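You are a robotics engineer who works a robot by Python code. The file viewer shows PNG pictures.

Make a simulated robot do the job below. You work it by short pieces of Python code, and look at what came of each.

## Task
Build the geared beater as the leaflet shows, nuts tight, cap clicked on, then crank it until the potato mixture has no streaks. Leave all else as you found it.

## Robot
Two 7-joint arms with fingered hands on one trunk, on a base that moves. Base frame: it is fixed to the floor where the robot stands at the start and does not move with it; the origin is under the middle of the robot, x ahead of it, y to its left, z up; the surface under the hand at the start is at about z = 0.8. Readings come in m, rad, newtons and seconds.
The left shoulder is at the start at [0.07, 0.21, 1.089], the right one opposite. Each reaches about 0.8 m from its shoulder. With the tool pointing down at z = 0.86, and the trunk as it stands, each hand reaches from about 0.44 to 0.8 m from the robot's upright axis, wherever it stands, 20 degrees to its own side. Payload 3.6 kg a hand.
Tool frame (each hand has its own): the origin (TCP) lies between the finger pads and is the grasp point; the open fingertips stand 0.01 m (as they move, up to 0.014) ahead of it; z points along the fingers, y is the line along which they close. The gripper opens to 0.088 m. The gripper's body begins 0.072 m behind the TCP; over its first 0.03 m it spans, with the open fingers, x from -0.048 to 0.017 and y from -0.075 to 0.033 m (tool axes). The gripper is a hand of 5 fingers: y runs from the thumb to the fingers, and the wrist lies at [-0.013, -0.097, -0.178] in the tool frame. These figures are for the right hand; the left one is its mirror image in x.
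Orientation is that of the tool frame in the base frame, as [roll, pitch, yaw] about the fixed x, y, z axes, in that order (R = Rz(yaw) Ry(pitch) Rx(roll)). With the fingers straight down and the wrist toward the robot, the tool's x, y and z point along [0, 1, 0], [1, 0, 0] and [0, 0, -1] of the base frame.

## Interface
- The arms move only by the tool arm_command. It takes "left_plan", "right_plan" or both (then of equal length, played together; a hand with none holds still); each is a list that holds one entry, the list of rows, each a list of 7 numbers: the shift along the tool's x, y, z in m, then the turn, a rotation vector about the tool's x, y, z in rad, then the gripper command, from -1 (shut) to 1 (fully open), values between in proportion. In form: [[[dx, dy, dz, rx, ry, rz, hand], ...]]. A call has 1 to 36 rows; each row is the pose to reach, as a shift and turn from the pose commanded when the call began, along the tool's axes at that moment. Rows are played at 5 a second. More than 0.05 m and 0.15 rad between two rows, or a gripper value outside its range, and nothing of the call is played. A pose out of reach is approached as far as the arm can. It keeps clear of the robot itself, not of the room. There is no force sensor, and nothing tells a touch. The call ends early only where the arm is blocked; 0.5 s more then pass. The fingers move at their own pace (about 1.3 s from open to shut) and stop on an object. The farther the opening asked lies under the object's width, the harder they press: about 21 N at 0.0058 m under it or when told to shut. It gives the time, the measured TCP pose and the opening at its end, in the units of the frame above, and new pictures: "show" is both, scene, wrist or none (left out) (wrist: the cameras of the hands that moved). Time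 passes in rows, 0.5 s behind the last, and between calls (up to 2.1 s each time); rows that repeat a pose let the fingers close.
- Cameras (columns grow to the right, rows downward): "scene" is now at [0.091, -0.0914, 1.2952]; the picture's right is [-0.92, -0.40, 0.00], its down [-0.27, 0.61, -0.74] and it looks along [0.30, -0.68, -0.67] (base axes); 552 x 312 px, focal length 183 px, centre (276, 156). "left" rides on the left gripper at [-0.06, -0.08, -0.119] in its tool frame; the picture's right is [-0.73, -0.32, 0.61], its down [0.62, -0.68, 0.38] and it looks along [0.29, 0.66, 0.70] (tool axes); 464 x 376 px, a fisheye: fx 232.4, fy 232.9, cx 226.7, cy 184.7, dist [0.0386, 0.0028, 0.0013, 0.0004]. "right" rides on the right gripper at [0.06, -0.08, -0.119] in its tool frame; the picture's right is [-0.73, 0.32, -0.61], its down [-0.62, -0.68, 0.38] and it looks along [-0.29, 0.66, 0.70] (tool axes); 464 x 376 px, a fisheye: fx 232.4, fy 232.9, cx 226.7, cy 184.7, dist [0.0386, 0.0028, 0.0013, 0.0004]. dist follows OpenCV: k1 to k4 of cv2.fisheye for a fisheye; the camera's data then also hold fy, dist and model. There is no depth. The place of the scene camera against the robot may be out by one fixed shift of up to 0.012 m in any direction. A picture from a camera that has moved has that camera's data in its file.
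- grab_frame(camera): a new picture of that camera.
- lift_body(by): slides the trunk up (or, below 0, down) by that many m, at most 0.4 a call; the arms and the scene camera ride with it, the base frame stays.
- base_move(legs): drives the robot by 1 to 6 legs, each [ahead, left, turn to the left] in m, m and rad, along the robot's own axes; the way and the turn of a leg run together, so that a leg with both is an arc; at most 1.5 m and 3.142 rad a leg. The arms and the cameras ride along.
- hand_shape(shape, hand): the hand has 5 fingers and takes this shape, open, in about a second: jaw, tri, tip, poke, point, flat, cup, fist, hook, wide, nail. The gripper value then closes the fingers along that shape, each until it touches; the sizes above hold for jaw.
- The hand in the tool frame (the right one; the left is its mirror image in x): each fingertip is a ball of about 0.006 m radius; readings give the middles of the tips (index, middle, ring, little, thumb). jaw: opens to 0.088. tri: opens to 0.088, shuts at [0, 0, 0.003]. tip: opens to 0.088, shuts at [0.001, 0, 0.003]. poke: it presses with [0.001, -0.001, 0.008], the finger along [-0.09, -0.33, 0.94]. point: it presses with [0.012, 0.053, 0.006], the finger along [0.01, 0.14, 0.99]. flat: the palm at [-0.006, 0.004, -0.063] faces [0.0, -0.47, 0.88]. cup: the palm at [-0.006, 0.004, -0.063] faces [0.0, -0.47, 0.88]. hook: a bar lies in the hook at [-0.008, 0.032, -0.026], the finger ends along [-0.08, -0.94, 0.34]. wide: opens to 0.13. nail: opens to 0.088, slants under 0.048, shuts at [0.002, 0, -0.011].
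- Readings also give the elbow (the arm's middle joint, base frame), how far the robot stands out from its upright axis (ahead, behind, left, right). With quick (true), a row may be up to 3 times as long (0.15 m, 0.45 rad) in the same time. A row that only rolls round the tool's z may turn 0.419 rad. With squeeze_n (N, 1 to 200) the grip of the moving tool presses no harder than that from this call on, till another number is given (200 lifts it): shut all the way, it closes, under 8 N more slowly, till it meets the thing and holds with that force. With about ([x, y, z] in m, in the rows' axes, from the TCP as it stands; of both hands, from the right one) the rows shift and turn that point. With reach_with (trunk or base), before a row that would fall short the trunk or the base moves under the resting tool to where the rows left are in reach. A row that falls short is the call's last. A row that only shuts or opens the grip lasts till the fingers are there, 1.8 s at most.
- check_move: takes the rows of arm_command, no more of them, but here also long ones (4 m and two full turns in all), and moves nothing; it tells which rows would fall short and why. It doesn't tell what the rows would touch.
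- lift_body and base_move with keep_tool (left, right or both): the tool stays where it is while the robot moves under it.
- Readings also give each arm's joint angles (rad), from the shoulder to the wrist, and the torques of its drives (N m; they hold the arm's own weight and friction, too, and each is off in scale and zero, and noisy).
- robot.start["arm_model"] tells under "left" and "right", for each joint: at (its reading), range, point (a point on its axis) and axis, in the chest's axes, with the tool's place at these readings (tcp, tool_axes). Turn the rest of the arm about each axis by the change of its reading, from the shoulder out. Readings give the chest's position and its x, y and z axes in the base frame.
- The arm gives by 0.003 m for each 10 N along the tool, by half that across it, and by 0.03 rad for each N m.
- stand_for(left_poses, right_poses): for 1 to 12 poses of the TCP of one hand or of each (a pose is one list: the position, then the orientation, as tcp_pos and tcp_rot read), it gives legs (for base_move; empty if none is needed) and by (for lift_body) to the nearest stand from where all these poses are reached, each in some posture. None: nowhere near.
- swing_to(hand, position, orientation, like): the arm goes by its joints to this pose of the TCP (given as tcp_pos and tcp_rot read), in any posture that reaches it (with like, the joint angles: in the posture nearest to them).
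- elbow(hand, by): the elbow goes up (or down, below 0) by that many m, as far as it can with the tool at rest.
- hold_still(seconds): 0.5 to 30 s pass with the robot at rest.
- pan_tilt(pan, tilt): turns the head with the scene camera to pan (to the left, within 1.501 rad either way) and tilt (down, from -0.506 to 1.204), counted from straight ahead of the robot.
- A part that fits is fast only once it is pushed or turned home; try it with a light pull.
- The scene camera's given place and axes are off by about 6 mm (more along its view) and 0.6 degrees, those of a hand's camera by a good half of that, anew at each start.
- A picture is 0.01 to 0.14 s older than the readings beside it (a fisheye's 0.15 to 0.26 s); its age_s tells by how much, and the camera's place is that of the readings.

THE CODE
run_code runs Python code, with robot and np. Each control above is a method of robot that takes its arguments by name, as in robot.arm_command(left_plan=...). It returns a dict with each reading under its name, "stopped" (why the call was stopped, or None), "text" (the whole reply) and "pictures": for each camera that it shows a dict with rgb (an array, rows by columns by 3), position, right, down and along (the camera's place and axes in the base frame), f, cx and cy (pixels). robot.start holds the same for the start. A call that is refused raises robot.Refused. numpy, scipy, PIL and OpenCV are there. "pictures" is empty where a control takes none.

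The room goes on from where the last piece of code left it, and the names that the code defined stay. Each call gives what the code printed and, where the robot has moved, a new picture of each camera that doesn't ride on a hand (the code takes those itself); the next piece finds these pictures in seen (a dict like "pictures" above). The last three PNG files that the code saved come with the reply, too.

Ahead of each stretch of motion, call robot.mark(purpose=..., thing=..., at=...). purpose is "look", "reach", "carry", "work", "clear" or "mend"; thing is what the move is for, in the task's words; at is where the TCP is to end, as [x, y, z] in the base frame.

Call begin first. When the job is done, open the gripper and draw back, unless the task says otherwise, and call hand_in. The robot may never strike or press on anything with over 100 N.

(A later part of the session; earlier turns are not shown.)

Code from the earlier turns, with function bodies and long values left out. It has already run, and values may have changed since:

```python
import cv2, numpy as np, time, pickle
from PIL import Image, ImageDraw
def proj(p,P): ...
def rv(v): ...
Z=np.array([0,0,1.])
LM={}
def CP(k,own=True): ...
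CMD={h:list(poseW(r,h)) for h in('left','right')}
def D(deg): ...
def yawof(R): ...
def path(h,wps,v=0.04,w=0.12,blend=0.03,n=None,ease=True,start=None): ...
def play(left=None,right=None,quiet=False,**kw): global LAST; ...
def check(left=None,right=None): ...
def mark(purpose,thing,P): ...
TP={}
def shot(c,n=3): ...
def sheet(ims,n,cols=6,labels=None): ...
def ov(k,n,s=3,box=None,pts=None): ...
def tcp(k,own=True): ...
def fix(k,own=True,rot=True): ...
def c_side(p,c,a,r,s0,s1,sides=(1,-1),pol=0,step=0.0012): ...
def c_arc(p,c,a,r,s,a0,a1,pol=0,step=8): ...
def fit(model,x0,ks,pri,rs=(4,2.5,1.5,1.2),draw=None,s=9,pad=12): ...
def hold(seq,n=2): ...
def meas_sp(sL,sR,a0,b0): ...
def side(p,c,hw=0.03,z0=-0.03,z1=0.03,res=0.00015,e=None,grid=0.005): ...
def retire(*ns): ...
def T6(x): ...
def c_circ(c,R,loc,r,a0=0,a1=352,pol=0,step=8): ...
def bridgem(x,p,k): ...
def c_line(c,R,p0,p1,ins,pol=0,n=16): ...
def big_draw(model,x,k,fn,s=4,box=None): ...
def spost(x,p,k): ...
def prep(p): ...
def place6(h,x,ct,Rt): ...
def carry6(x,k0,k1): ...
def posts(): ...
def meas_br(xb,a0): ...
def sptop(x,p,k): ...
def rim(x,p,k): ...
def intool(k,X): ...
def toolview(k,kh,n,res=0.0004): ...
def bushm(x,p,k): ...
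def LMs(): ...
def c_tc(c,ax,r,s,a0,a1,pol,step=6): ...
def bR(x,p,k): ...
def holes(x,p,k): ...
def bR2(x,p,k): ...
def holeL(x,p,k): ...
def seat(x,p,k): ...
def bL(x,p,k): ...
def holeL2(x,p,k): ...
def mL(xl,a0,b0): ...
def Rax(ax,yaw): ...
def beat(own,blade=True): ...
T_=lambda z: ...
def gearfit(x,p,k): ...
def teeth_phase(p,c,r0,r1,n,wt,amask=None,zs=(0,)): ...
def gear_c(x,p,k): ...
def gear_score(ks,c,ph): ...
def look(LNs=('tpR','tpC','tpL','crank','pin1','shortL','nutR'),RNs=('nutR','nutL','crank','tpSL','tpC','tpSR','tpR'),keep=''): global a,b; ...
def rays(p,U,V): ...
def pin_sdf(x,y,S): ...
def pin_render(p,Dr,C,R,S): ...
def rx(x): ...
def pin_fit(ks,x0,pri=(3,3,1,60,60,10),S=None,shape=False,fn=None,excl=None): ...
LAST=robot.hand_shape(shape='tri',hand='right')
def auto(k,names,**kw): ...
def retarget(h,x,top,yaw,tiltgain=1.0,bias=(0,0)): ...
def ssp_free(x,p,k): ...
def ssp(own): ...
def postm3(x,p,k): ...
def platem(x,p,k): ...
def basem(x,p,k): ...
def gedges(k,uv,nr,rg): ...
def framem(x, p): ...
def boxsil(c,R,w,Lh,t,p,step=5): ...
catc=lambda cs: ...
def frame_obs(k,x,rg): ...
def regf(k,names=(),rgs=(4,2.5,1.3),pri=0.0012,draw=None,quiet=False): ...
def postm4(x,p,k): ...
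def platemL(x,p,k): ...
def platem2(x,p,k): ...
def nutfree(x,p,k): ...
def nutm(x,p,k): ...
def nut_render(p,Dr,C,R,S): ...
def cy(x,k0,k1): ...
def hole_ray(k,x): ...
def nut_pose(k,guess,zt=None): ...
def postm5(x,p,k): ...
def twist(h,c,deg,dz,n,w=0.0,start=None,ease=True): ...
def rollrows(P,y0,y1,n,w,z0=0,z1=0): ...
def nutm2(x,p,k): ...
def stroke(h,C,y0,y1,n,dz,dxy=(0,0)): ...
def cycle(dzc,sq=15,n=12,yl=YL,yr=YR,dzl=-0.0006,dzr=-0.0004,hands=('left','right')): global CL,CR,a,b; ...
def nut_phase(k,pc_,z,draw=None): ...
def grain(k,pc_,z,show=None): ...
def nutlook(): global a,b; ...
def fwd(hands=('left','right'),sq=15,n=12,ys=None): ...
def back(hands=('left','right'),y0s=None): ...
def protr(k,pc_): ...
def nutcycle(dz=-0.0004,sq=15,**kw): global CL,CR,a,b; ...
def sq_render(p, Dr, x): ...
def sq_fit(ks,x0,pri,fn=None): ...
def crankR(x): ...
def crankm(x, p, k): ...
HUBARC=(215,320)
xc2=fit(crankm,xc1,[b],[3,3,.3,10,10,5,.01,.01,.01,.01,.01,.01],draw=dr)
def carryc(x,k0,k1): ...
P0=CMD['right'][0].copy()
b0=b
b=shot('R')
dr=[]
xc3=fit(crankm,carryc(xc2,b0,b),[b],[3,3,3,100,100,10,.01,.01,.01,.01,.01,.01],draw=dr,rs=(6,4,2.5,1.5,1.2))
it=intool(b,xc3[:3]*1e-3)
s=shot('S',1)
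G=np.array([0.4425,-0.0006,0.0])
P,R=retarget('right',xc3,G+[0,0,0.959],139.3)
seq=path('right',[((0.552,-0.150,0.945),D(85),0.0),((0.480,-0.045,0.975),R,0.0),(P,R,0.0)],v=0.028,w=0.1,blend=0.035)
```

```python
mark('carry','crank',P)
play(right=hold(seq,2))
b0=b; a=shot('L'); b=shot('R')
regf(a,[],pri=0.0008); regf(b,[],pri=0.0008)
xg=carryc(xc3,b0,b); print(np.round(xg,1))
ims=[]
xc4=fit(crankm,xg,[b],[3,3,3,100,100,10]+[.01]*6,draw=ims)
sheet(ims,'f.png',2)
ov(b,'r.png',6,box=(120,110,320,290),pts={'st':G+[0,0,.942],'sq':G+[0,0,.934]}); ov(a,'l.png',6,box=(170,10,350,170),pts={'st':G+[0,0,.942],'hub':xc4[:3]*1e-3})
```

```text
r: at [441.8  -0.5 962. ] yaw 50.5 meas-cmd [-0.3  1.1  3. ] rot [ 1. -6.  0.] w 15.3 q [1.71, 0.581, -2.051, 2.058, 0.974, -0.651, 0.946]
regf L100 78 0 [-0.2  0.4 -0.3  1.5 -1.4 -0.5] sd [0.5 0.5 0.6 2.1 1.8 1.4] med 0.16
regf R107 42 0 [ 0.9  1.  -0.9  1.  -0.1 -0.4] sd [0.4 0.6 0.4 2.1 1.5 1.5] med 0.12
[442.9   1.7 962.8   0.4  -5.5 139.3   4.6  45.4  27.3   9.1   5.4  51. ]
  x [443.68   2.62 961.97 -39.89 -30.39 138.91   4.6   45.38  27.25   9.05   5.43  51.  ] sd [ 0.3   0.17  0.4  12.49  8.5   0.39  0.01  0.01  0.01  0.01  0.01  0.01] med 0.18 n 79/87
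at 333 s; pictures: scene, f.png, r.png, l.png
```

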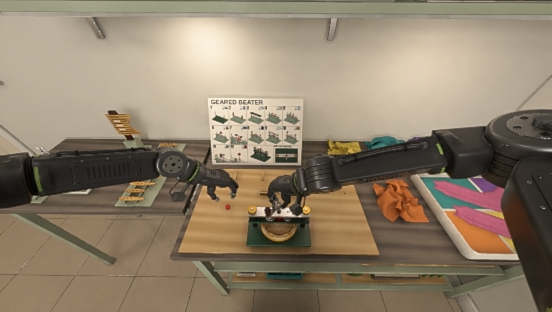

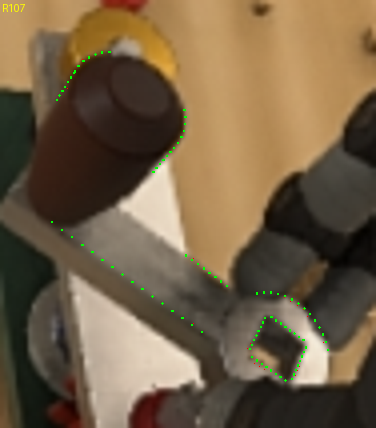

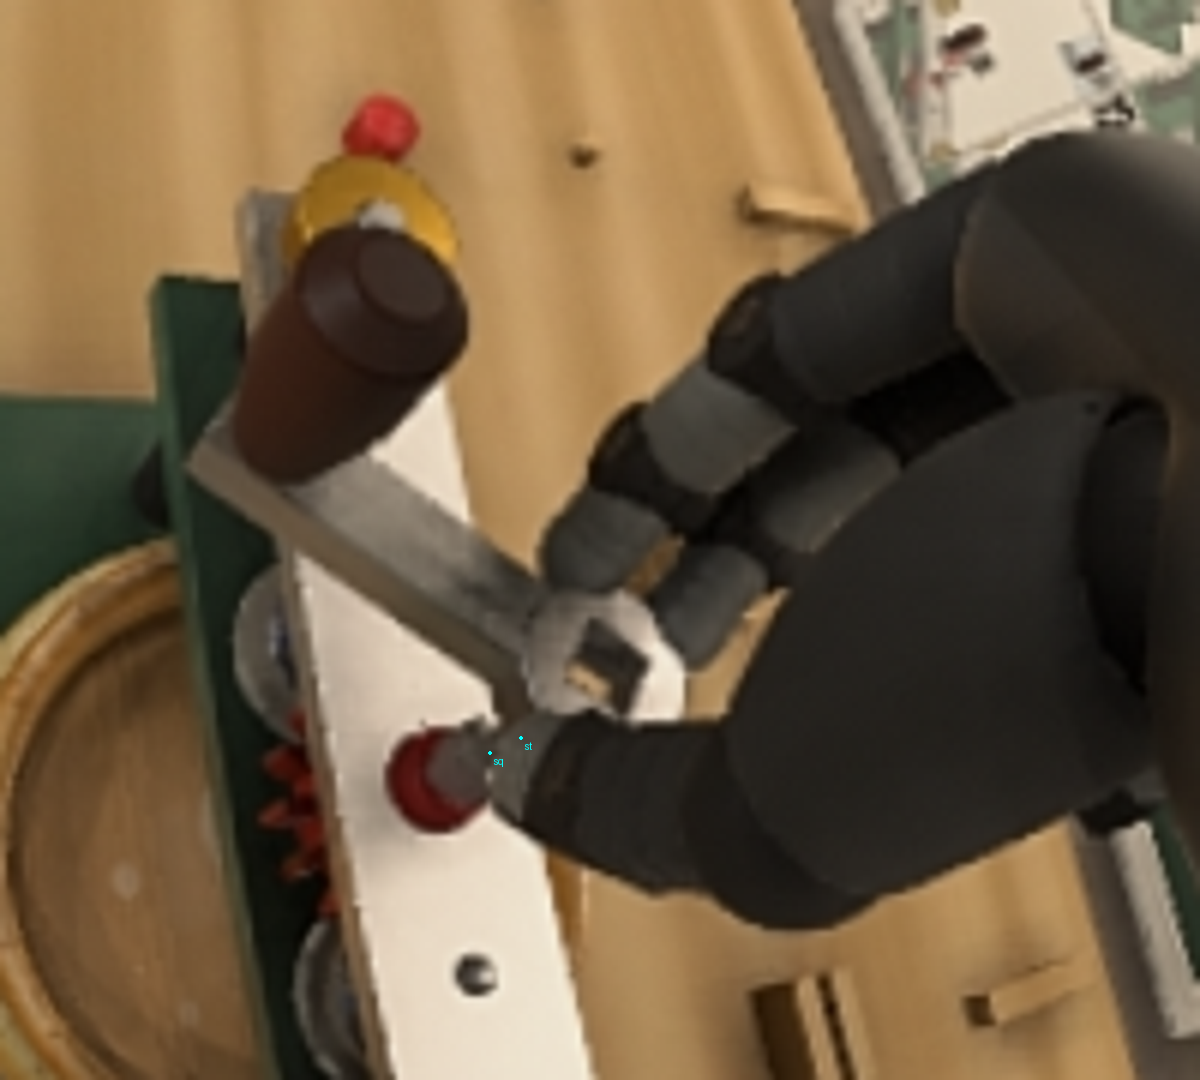

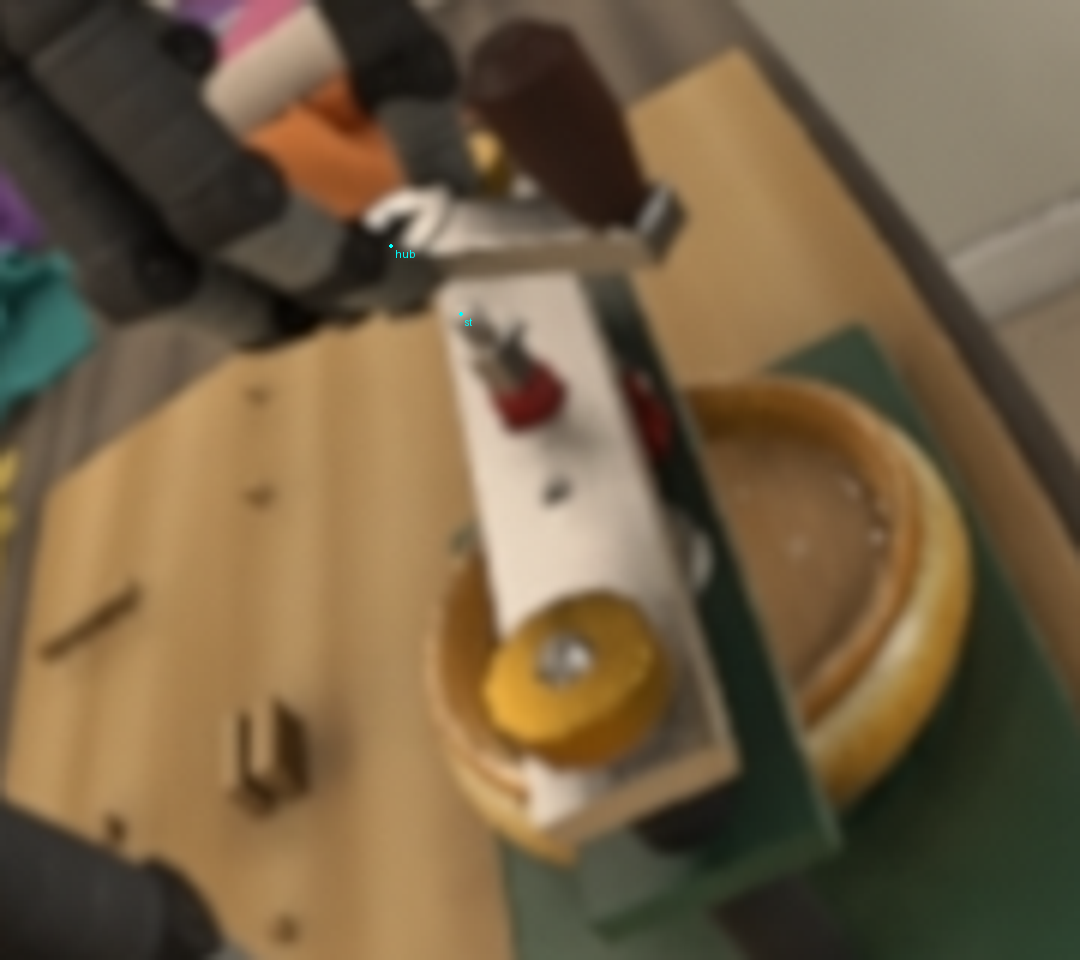

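```python
print(HUBARC)
def drawcr(k,x,box,s=10,thick=9,extra=None):
    p=CP(k); im=Image.fromarray(p['rgb']).crop(box); im=im.resize((im.width*s,im.height*s),Image.BICUBIC); d=ImageDraw.Draw(im)
    c=x[:3]*1e-3; R=crankR(x); hs,kx,kz,kr,aw,ae=x[6:12]
    def pl(Pl,col=(0,255,0),loc=True):
        Pw=c+np.array(Pl)@R.T*1e-3 if loc else np.array(Pl)
        uv=(proj(p,Pw)-box[:2]+.5)*s; d.line([tuple(q) for q in uv],fill=col)
    t=np.linspace(0,2*np.pi,40); ci=lambda x0,z,r:np.stack([x0+r*np.cos(t),r*np.sin(t),z+0*t],1)
    pl([[hs,hs,0],[hs,-hs,0],[-hs,-hs,0],[-hs,hs,0],[hs,hs,0]]); pl(ci(0,0,10.5)); pl(ci(kx,kz,kr))
    pl([[10,aw,-1.5],[ae,aw,-1.5],[ae,-aw,-1.5],[10,-aw,-1.5]])
    if extra:
        for Pw in extra: pl(Pw,(0,255,255),False)
    return im
sheet([drawcr(a,xc4,(220,5,295,90)),drawcr(b,xc4,(145,140,245,255),7)],'f.png',2)
```

```text
(215, 320)
at 333 s; pictures: f.png
```

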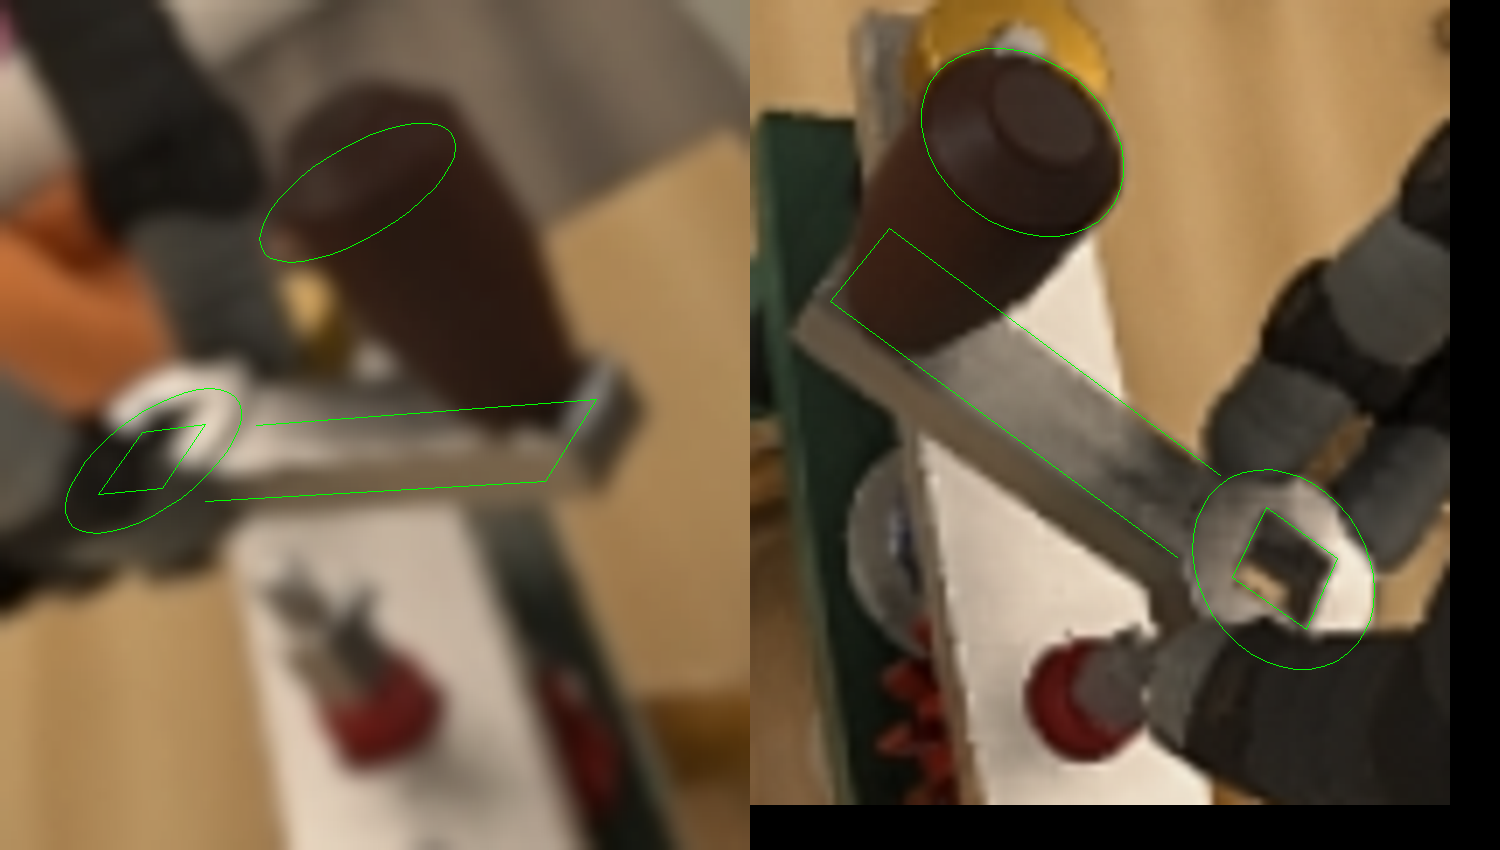

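```python
def crank2(x,p,k):
    c=x[:3]*1e-3; R=crankR(x); hs,kx,kz,kr,aw,ae,at,ab,hr=x[6:15]; out=[]; ax=R[:,2]; kc=c+R@np.array([kx,0,kz])*1e-3
    if k[0]=='R':
        for i in range(4):
            Q=rv(np.array([0,0,i*np.pi/2])); out+=c_line(c,R,Q@[hs,-hs+1,0],Q@[hs,hs-1,0],Q@[-1,0,0],1,8)
        out+=c_circ(c,R,[0,0,0],hr,*HUBARC,pol=-1)
        out+=c_arc(p,kc,ax,kr*1e-3,0,80,130,1)+c_arc(p,kc,ax,kr*1e-3,0,230,280,1)
        out+=c_line(c,R,[13,-aw,at],[22,-aw,at],[0,1,0],0,8)+c_line(c,R,[13,aw,at],[44,aw,at],[0,-1,0],0,16)+c_line(c,R,[14,aw,ab],[46,aw,ab],[0,0,1],0,16)
    else:
        out+=c_line(c,R,[16,-aw,at],[44,-aw,at],[0,1,0],-1,16)+c_line(c,R,[18,-aw,ab],[44,-aw,ab],[0,0,1],0,12)
        out+=c_circ(c,R,[0,0,0],hr,50,140,pol=-1)
        out+=c_line(c,R,[-hs+1,hs,0],[hs-1,hs,0],[0,-1,0],1,6)+c_line(c,R,[hs,-hs+1,0],[hs,hs-1,0],[-1,0,0],1,6)
        out+=c_side(p,kc,ax,kr*1e-3,-0.004,0,pol=1,step=0.0007)
    return out
pR_=CP(b)['position']*1e3; x0=np.r_[xc4,-1.5,-7.5,10.5]; f=0.972; x0[:3]=pR_+(x0[:3]-pR_)*f; x0[6:]*=f
ims=[]
xc5=fit(crank2,x0,[a,b],[4,4,4,100,100,10]+[.5,2,2,1,.7,.01,1,1.5,1],rs=(2.5,2,1.5,1.2),draw=ims,s=9)
sheet(ims,'g.png',2)
sheet([drawcr(a,xc5,(220,5,295,90)),drawcr(b,xc5,(145,140,245,255),7)],'f.png',2)
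print(intool(b,xc5[:3]*1e-3)); print(TP[b]['tips'])
```

```text
x [441.99   1.95 964.07 -40.51 -34.81 140.04   4.69  44.6   27.81   8.97   5.81  49.57  -1.3   -8.14   9.91] sd [0.13 0.11 0.16 9.3  9.85 0.25 0.08 0.31 0.58 0.1  0.13 0.01 0.31 0.35 0.2 ] med 0.20 n 137/150
[ 1.2  0.6 -1.2]
[[ 0.0081  0.0128  0.0034]
 [-0.0072  0.0136  0.0031]
 [-0.0211 -0.003  -0.0548]
 [-0.0312 -0.004  -0.0587]
 [ 0.0011 -0.014   0.0024]]
at 333 s; pictures: g.png, f.png
```

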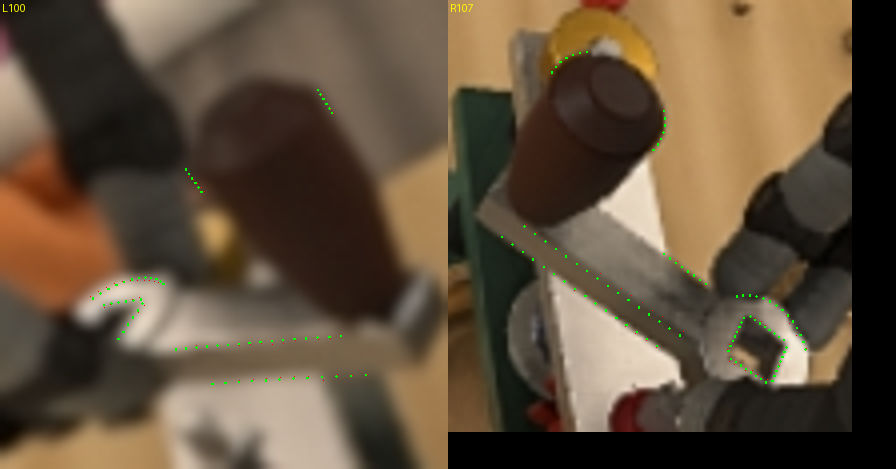

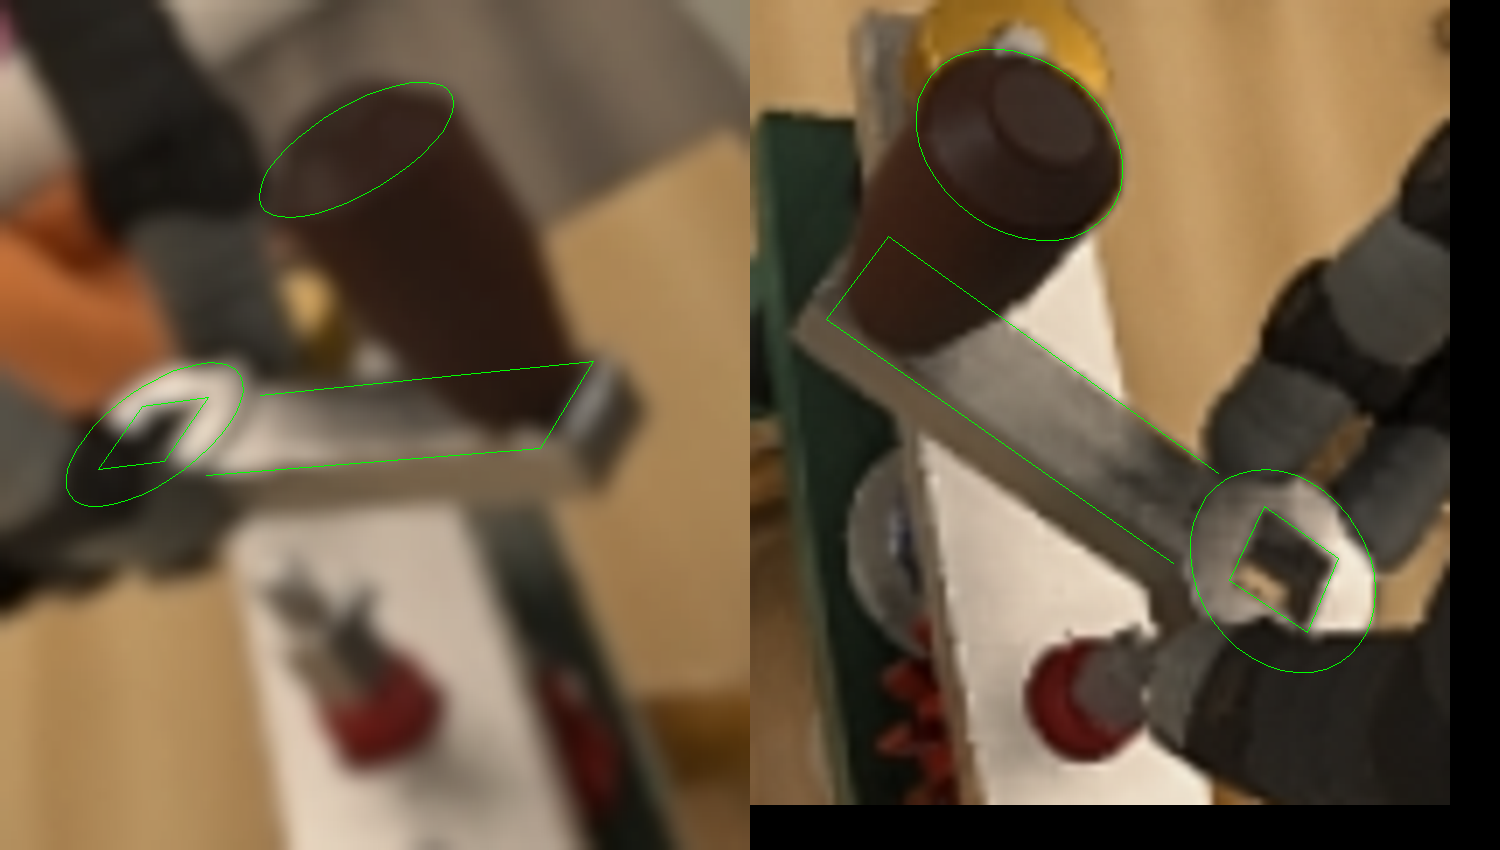

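```python
def gearm(x,p,k):
    c=np.array([x[0],x[1],916.9])*1e-3; r=x[2]*1e-3
    out=c_arc(p,c,Z,r,0,-80,80,1,step=8)+c_side(p,c,Z,r,0.0005,0.0055,pol=1,step=0.001)
    return out
ims=[]
for ks in ([a],[b],[a,b]):
    xg_=fit(gearm,[442.5,-0.6,7.0],ks,[2,2,0.3],rs=(2,1.5,1.2),draw=ims if len(ks)==2 else None,s=14)
sheet(ims,'g.png',2)
xx=sq_fit([a],[442.5,-0.6,49.3,4.0,923,934],[1,1,10,.1,.5,.5],'f.png')
```

```text
x [442.07  -0.14   7.14] sd [0.17 0.35 0.16] med 0.12 n 31/31
  x [442.53  -0.7    7.38] sd [0.22 0.13 0.13] med 0.13 n 31/31
  x [442.35  -0.69   7.33] sd [0.12 0.1  0.08] med 0.13 n 61/62
['L100'] [441.76, 0.45, 32.7, 3.96, 922.49, 934.08, -0.27, 0.38] sd [0.52 0.55 6.1  0.1  0.37 0.49]
at 333 s; pictures: g.png, f.png
```

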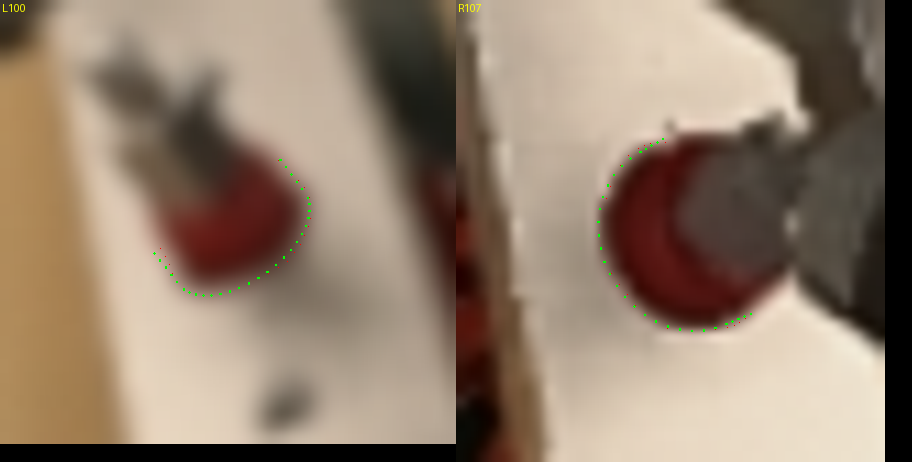

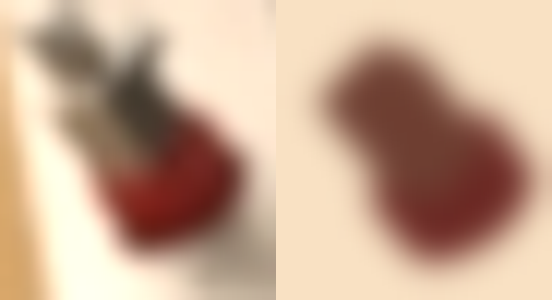

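```python
fix(b)
G=np.array([0.44235,-0.00065,0.0])
P1,R1=retarget('right',xc5,G+[0,0.0003,0.9550],139.3,tiltgain=1.25)
P2=P1+[0,0,-0.0075]
seq=path('right',[(P1,R1,0.0)],n=3,ease=False)
seq+=[(P1+(P2-P1)*t,R1,0.0) for t in(0.35,0.75,1)]
mark('carry','crank',P2)
play(right=hold(seq,1))
b0=b; a=shot('L'); b=shot('R')
regf(a,[],pri=0.0008); regf(b,[],pri=0.0008)
xg=carryc(xc5,b0,b); print(np.round(xg,1))
ims=[]
xc6=fit(crank2,xg,[a,b],[3,3,3,100,100,10]+[.01]*9,rs=(3,2,1.5,1.2),draw=ims,s=9)
sheet(ims,'g.png',2)
sheet([drawcr(a,xc6,(225,15,300,100)),drawcr(b,xc6,(145,140,245,255),7)],'f.png',2)
print(intool(b,xc6[:3]*1e-3))
```

```text
fix R107 [0.4 2.3 3.8] [ 0.3 -5.4 -0.4]
r: at [442.8  -2.1 945.4] yaw 50.0 meas-cmd [ 0.1 -0.6 -0.8] rot [-3.  4.  4.] w 15.3 q [1.655, 0.602, -2.059, 2.016, 0.984, -0.574, 0.918]
regf L101 78 0 [-0.3  0.3 -0.2  1.6 -1.2 -0.3] sd [0.5 0.5 0.6 2.1 1.7 1.3] med 0.11
regf R108 43 0 [ 1.  -0.1  0.7  0.2 -0.9 -0.4] sd [0.5 0.4 0.3 1.4 2.  1.4] med 0.10
[442.5  -1.  946.4   9.7  13.  139.5   4.7  44.6  27.8   9.    5.8  49.6  -1.3  -8.1   9.9]
  x [442.29  -1.19 946.51  13.47   9.06 139.46   4.69  44.59  27.81   8.97   5.81  49.57  -1.3   -8.14   9.9 ] sd [0.09 0.1  0.09 6.2  5.31 0.25 0.01 0.01 0.01 0.01 0.01 0.01 0.01 0.01 0.01] med 0.20 n 124/138
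[ 1.3  0.4 -1.3]
at 334 s; pictures: scene, g.png, f.png
```

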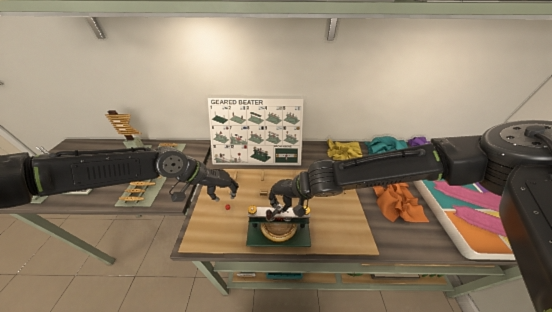

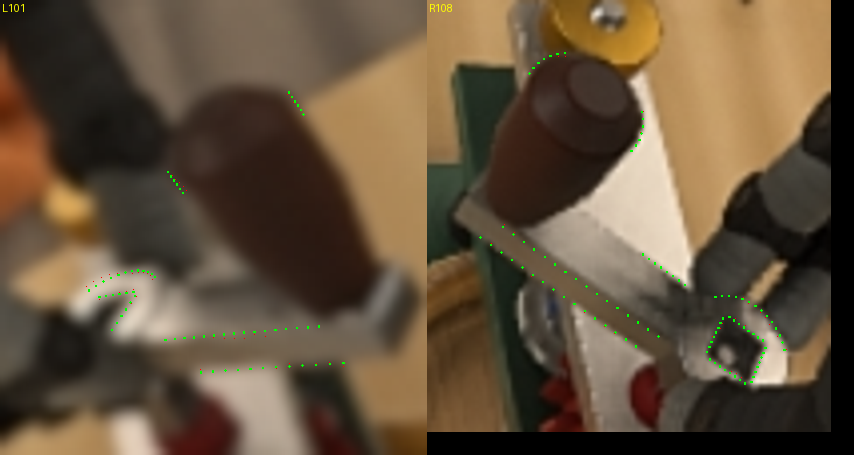

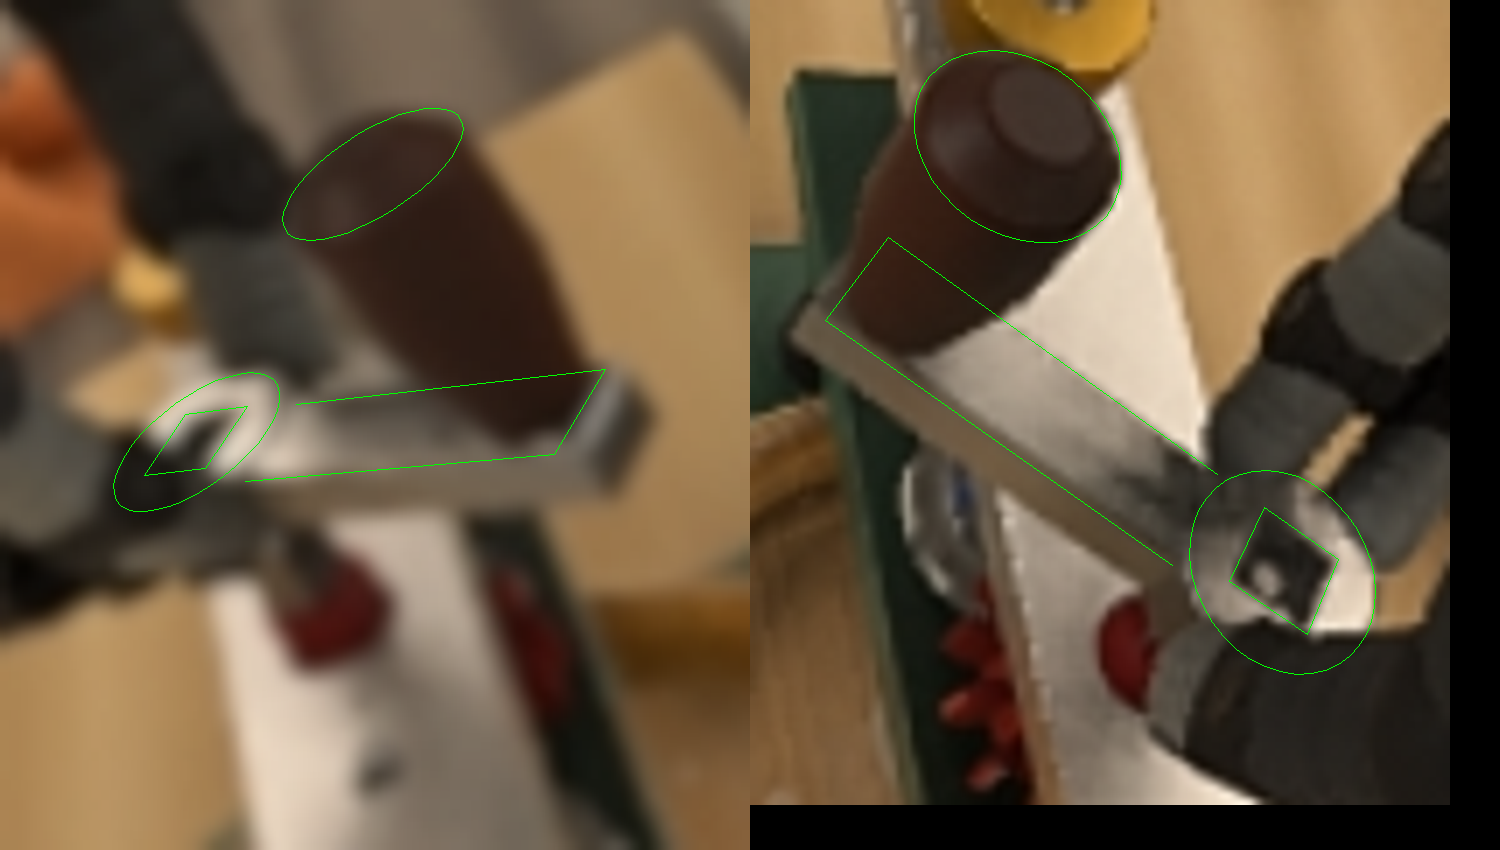

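```python
fix(b)
P,R=CMD['right']
d=np.array([0.0000,0.0004,0])
seq=[(P+d+[0,0,-z],R,0.0) for z in(0.002,0.0045,0.007,0.010,0.0128,0.0145)]
mark('carry','crank',seq[-1][0])
play(right=hold(seq,1))
b0=b; a=shot('L'); b=shot('R')
regf(a,[],pri=0.0008); regf(b,[],pri=0.0008)
xg=carryc(xc6,b0,b); print(np.round(xg,1))
ims=[]
xc7=fit(crank2,xg,[a,b],[3,3,3,100,100,10]+[.01]*9,rs=(3,2,1.5,1.2),draw=ims,s=9)
sheet(ims,'g.png',2)
sheet([drawcr(a,xc7,(230,25,305,110)),drawcr(b,xc7,(145,140,245,255),7)],'f.png',2)
print(intool(b,xc7[:3]*1e-3))
```

```text
fix R108 [ 0.1 -0.7 -1.1] [-0.5  4.5  3.3]
r: at [442.6  -2.9 932.3] yaw 50.0 meas-cmd [-0.3 -1.1  1.7] rot [-1. -2.  1.] w 15.3 q [1.618, 0.597, -2.058, 1.997, 0.946, -0.567, 0.925]
regf L102 77 0 [ 0.   0.4 -0.3  1.6 -1.  -0.4] sd [0.4 0.5 0.6 2.2 1.6 1.3] med 0.13
regf R109 40 0 [ 1.   0.5 -0.3  0.4 -0.6  0. ] sd [0.4 0.5 0.3 1.6 1.8 1.4] med 0.10
[442.6  -0.7 933.4  14.1   8.6 139.5   4.7  44.6  27.8   9.    5.8  49.6  -1.3  -8.1   9.9]
  x [442.55  -0.52 933.44   8.4   -4.47 139.88   4.69  44.59  27.81   8.97   5.81  49.57  -1.3   -8.14   9.9 ] sd [0.1  0.11 0.12 6.12 5.24 0.25 0.01 0.01 0.01 0.01 0.01 0.01 0.01 0.01 0.01] med 0.18 n 104/122
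[ 1.4  0.5 -1.4]
at 336 s; pictures: scene, g.png, f.png
```

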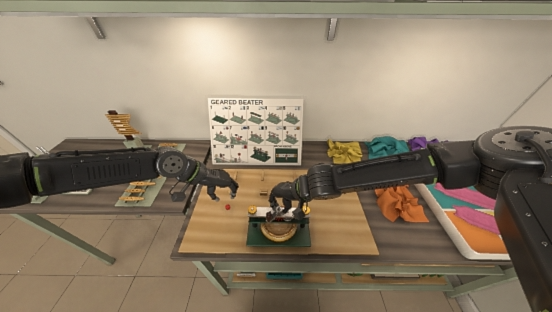

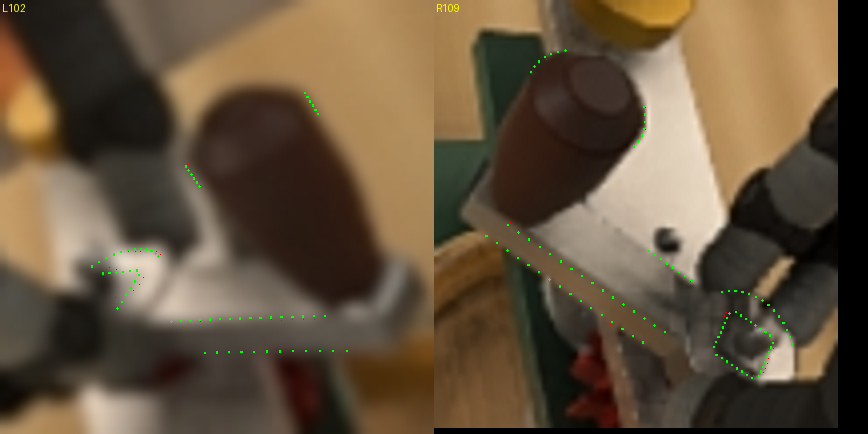

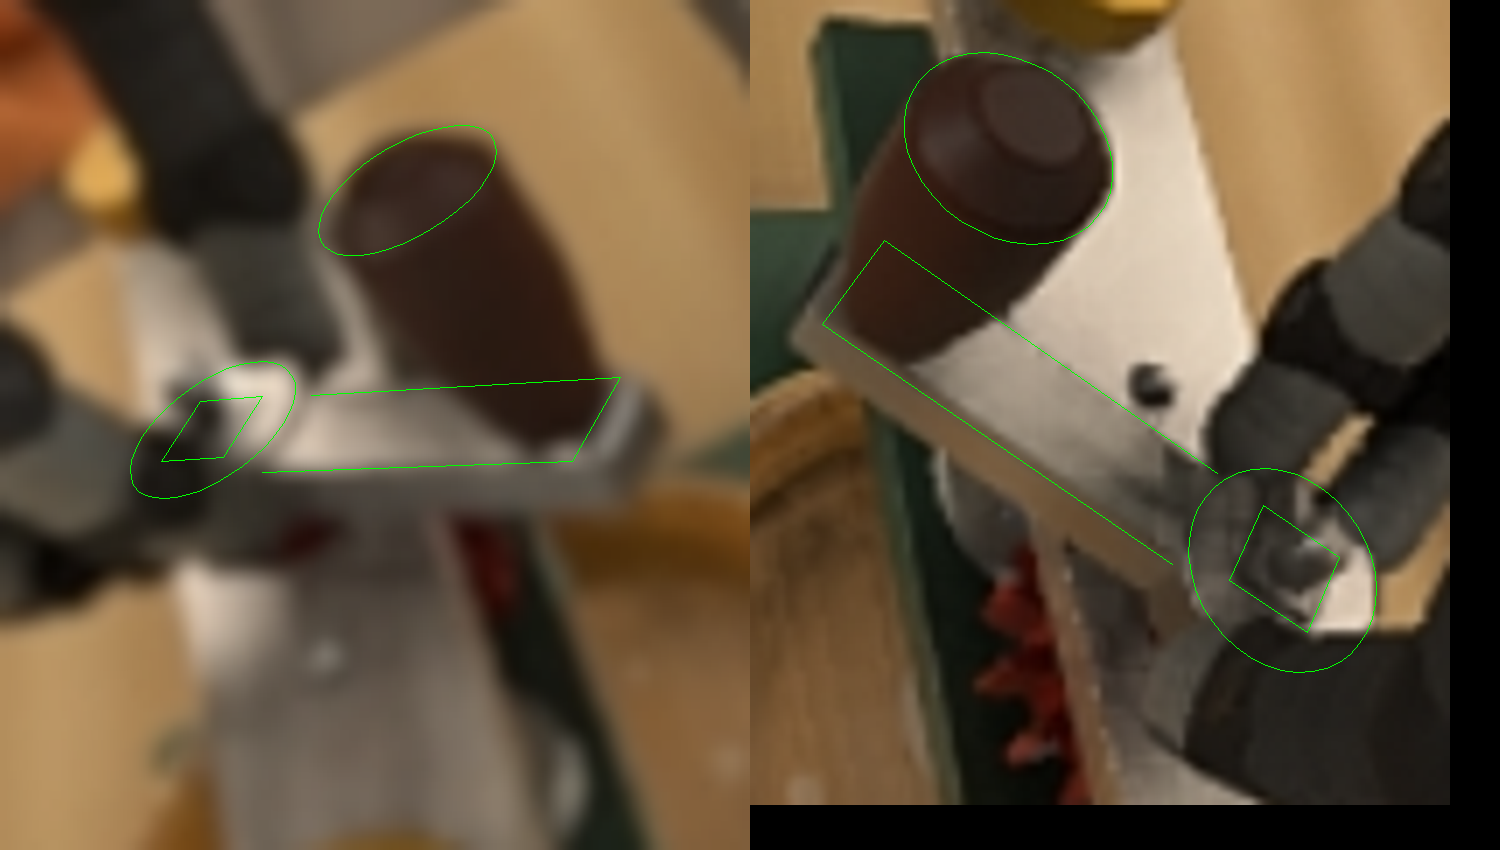

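```python
P,R=CMD['right']
cap=LM['cap'].copy()
PR=np.array([0.555,-0.115,0.935]); RR=D(112)
sr=[(P+[0,0,-0.0012],R,0.0),(P+[0,0,-0.0015],R,0.0),(P+[0,0,-0.0005],R,0.032),(P+[0,0,0.002],R,0.032)]
sr+=path('right',[(P+[0.004,-0.004,0.040],D(52),0.032),((0.51,-0.07,0.972),D(85),0.032),(PR,RR,0.032)],v=0.03,w=0.12,blend=0.02,start=sr[-1])
PL=cap+[0,0,0.028]
sl=[(CMD['left'][0],CMD['left'][1],0.032)]*3
sl+=path('left',[(PL+[0,0,0.035],D(-78),0.034),(PL,D(-80),0.034)],n=len(sr)-3,blend=0.02)
print(len(sr)); c=check(left=sl,right=sr)
```

```text
16
every row is in reach
left fingertips at the last pose, as now bent (base frame): [[0.414, -0.371, 0.848], [0.427, -0.373, 0.848], [0.446, -0.347, 0.897], [0.456, -0.348, 0.902], [0.428, -0.328, 0.848]]
right fingertips at the last pose, as now bent (base frame): [[0.349, -0.642, 0.931], [0.364, -0.64, 0.931], [0.378, -0.657, 0.989], [0.389, -0.657, 0.993], [0.357, -0.669, 0.932]]
at 336 s; pictures: scene
```

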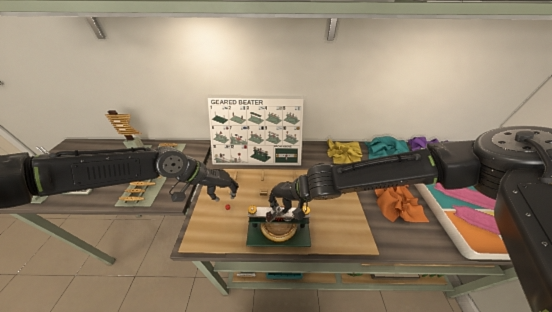

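```python
mark('reach','red cap',PL)
play(left=hold(sl,2),right=hold(sr,2))
a=shot('L'); b=shot('R')
regf(a,[],pri=0.0008); regf(b,[],pri=0.0008)
ov(a,'l.png',3,pts={'cap':cap}); ov(b,'r.png',3,pts={'cap':cap,'st':G+[0,0,.942]})
```

```text
l: at [513.4 192.6 850.7] yaw -79.3 meas-cmd [-2.3  1.2 -1. ] rot [-8.  8. 11.] w 34.3 q [1.323, 0.812, -1.881, 1.408, 2.178, -0.684, -1.22]
r: at [ 554.4 -116.9  934.9] yaw 111.9 meas-cmd [-0.6 -1.9 -0.1] rot [ 3. -1. -1.] w 32.5 q [1.429, 0.522, -1.754, 1.084, 2.258, -1.223, -1.59]
regf L103 58 0 [ 0.4  2.   1.  -2.7  1.3 -0.7] sd [0.4 0.6 0.9 4.3 1.8 1.6] med 0.23
regf R110 84 0 [ 0.7  0.1  0.4 -4.1  2.  -2.1] sd [0.7 0.7 0.7 2.4 2.2 1.7] med 0.15
at 340 s; pictures: scene, l.png, r.png
```

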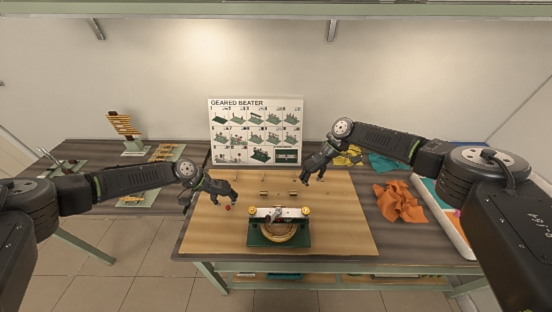

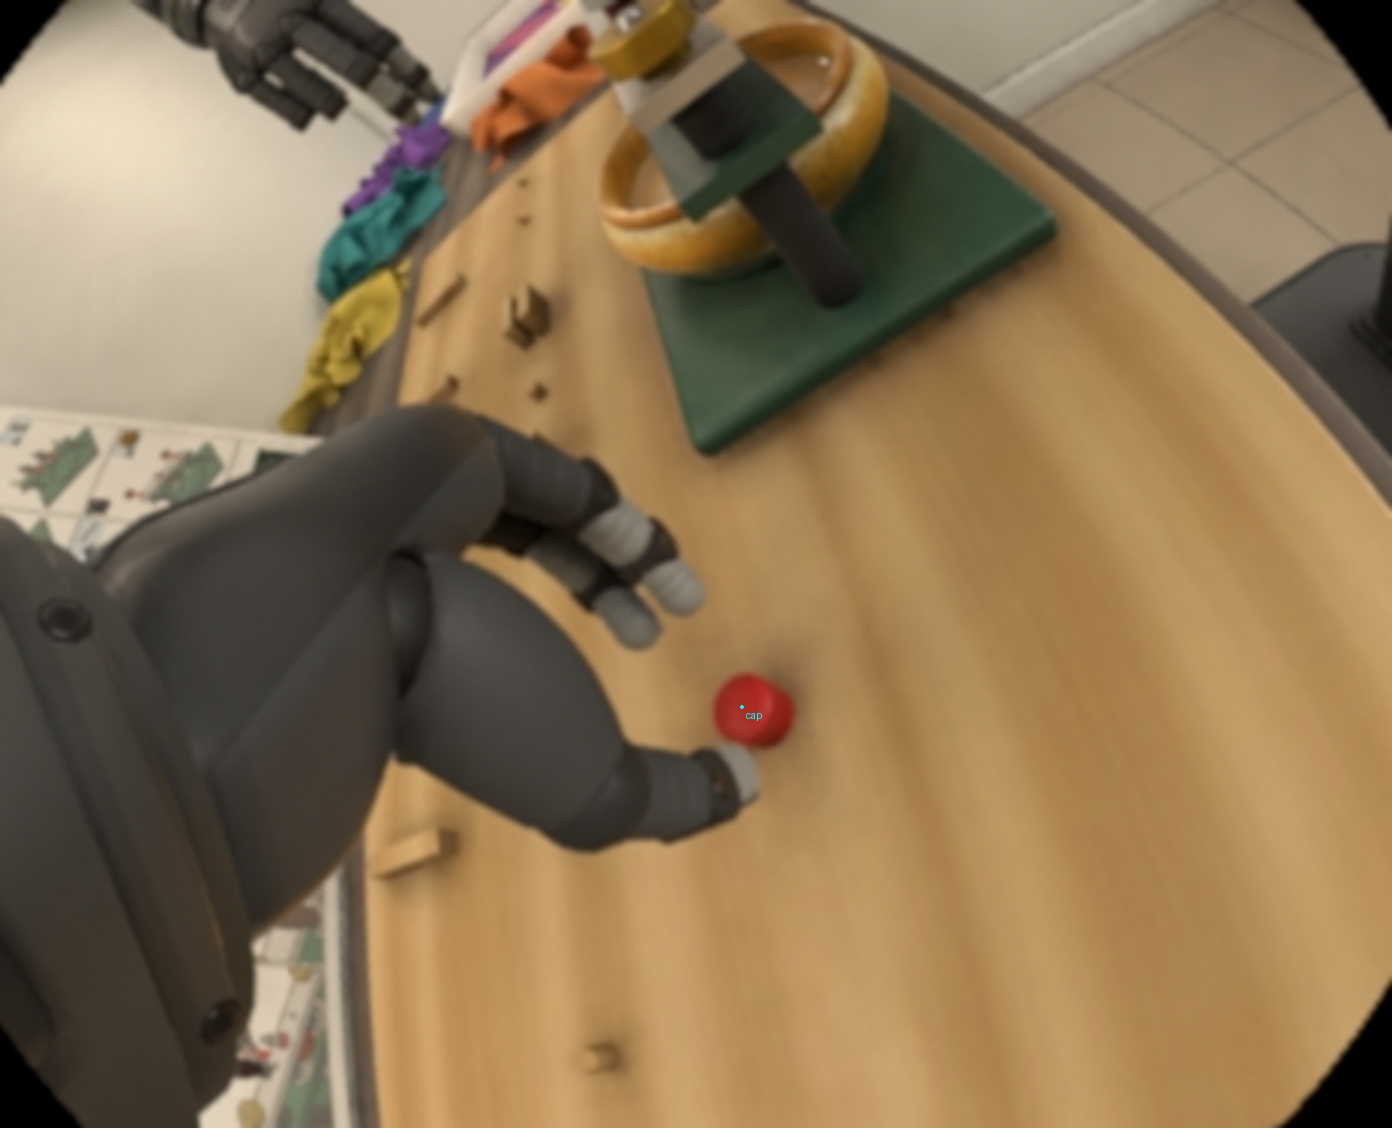

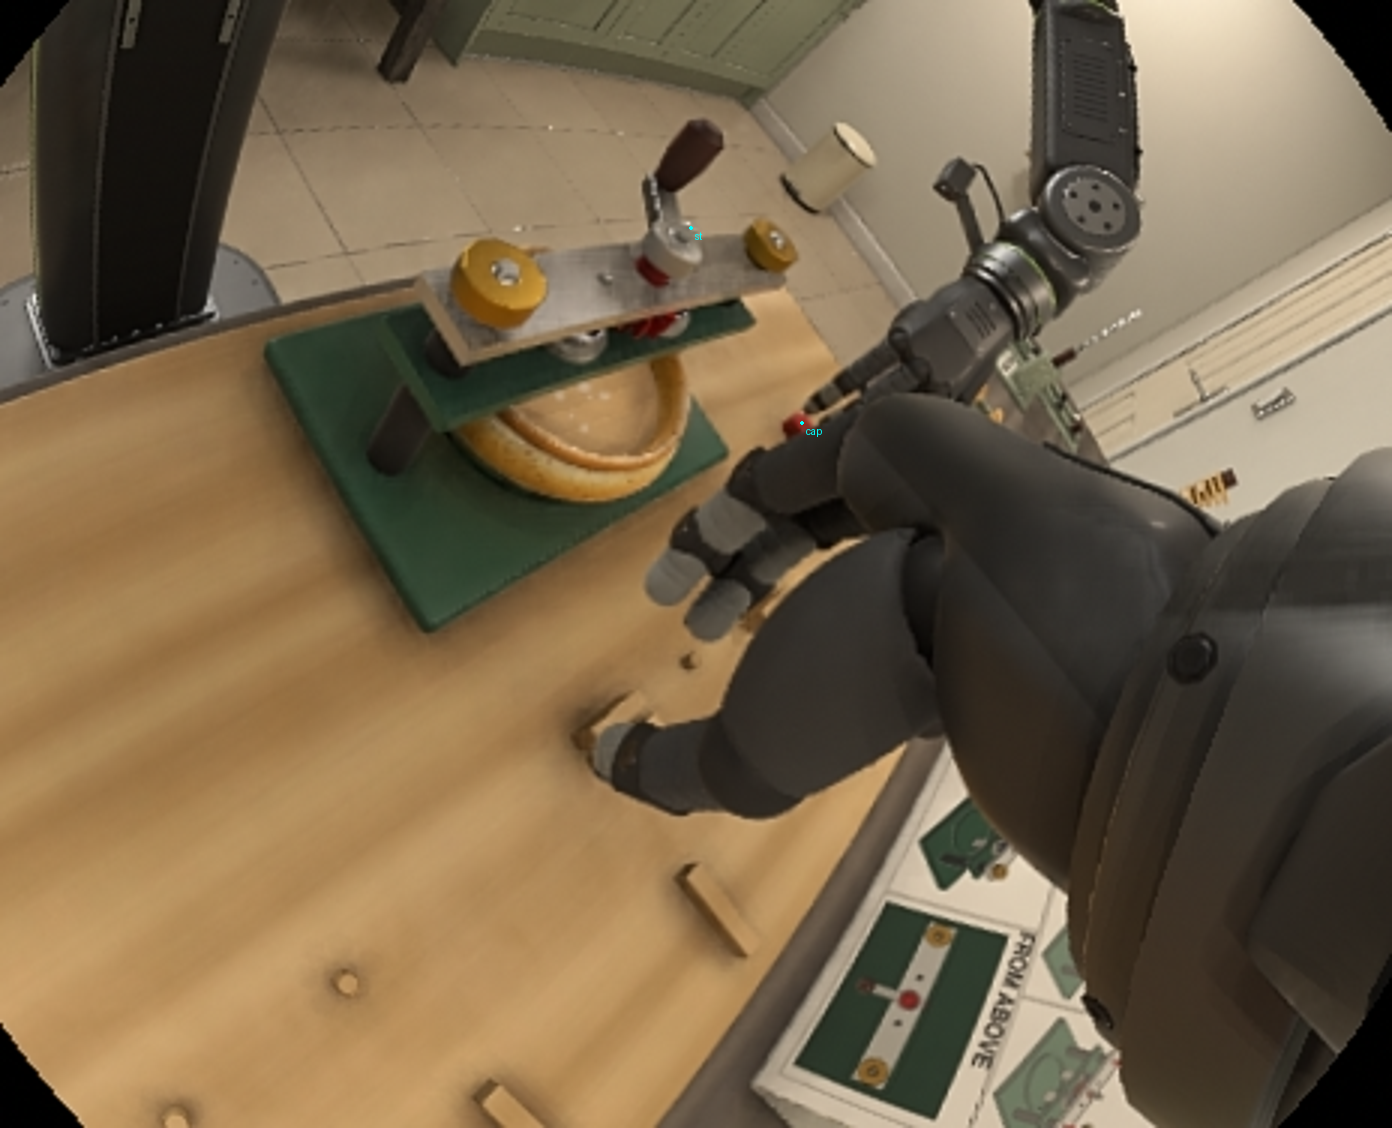

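```python
A=side(CP(b),G+[0,0,0.94],hw=0.03,z0=-0.028,z1=0.035,res=0.0001)
B=ov(b,None,12,box=(200,35,255,100),pts={})
def capm(x,p,k):
    c=x[:3]*1e-3; ax=np.array([x[4]*1e-3,-x[3]*1e-3,1.0]); ax/=np.linalg.norm(ax); r=x[5]*1e-3; h=x[6]*1e-3
    return c_arc(p,c,ax,r,-h,-80,80,0)+c_side(p,c,ax,r,-h+.001,-.002,pol=0)+c_arc(p,c,ax,r,-0.0008,100,260,0)
ims=[]
for ks in ([a],['L99',a],['L99',a,'R106','R107']):
    xk=fit(capm,[*cap*1e3,0,0,8.7,12.5],ks,[3,3,1,.01,.01,1,1],rs=(2.5,1.5,1.2),draw=ims if len(ks)==4 else None,s=10)
sheet([A,B],'f.png',2); sheet(ims,'g.png',4)
```

```text
Traceback (most recent call last):
  File "code193", line 8, in <module>
    xk=fit(capm,[*cap*1e3,0,0,8.7,12.5],ks,[3,3,1,.01,.01,1,1],rs=(2.5,1.5,1.2),draw=ims if len(ks)==4 else None,s=10)
  File "code24", line 39, in fit
    e=f(x); J=np.stack([(f(x+np.eye(len(x))[i]*.01)-e)/.01 for i in range(len(x))],1)
  File "code24", line 37, in f
    def f(x): return np.concatenate([(((proj(ps[k],cat(model(x,ps[k],k))[0])-dat[k][0])*dat[k][1]).sum(1))[dat[k][2]] for k in ks])
                                        ~~~~~~~~~~~~~~~~~~~~~~~~~~~~~~~~~~~~^~~~~~~~~~
ValueError: operands could not be broadcast together with shapes (60,2) (58,2)
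at 340 s; pictures: none, as the robot has not moved
```

```python
def capm(x,p,k):
    c=x[:3]*1e-3; ax=np.array([x[4]*1e-3,-x[3]*1e-3,1.0]); ax/=np.linalg.norm(ax); r=x[5]*1e-3; h=x[6]*1e-3
    return c_arc(p,c,ax,r,-h,-80,80,0)+c_side(p,c,ax,r,-.0105,-.002,pol=0)+c_arc(p,c,ax,r,-0.0008,100,260,0)
ims=[]
for ks in ([a],['L99',a],['L99',a,'R106','R107']):
    xk=fit(capm,[*cap*1e3,0,0,8.7,12.5],ks,[3,3,1,.01,.01,1,1],rs=(2.5,1.5,1.2),draw=ims if len(ks)==4 else None,s=10)
sheet([A,B],'f.png',2); sheet(ims,'g.png',4)
```

```text
x [516.19 191.17 823.74  -0.     0.     9.12  12.34] sd [0.51 0.48 0.97 0.01 0.01 0.12 0.51] med 0.11 n 49/51
  x [516.01 191.37 824.1   -0.     0.     9.12  12.25] sd [0.21 0.14 0.4  0.01 0.01 0.08 0.41] med 0.10 n 107/109
  x [515.84 191.52 824.56  -0.     0.     9.1   12.27] sd [0.09 0.07 0.2  0.01 0.01 0.07 0.3 ] med 0.10 n 200/212
at 340 s; pictures: f.png, g.png
```

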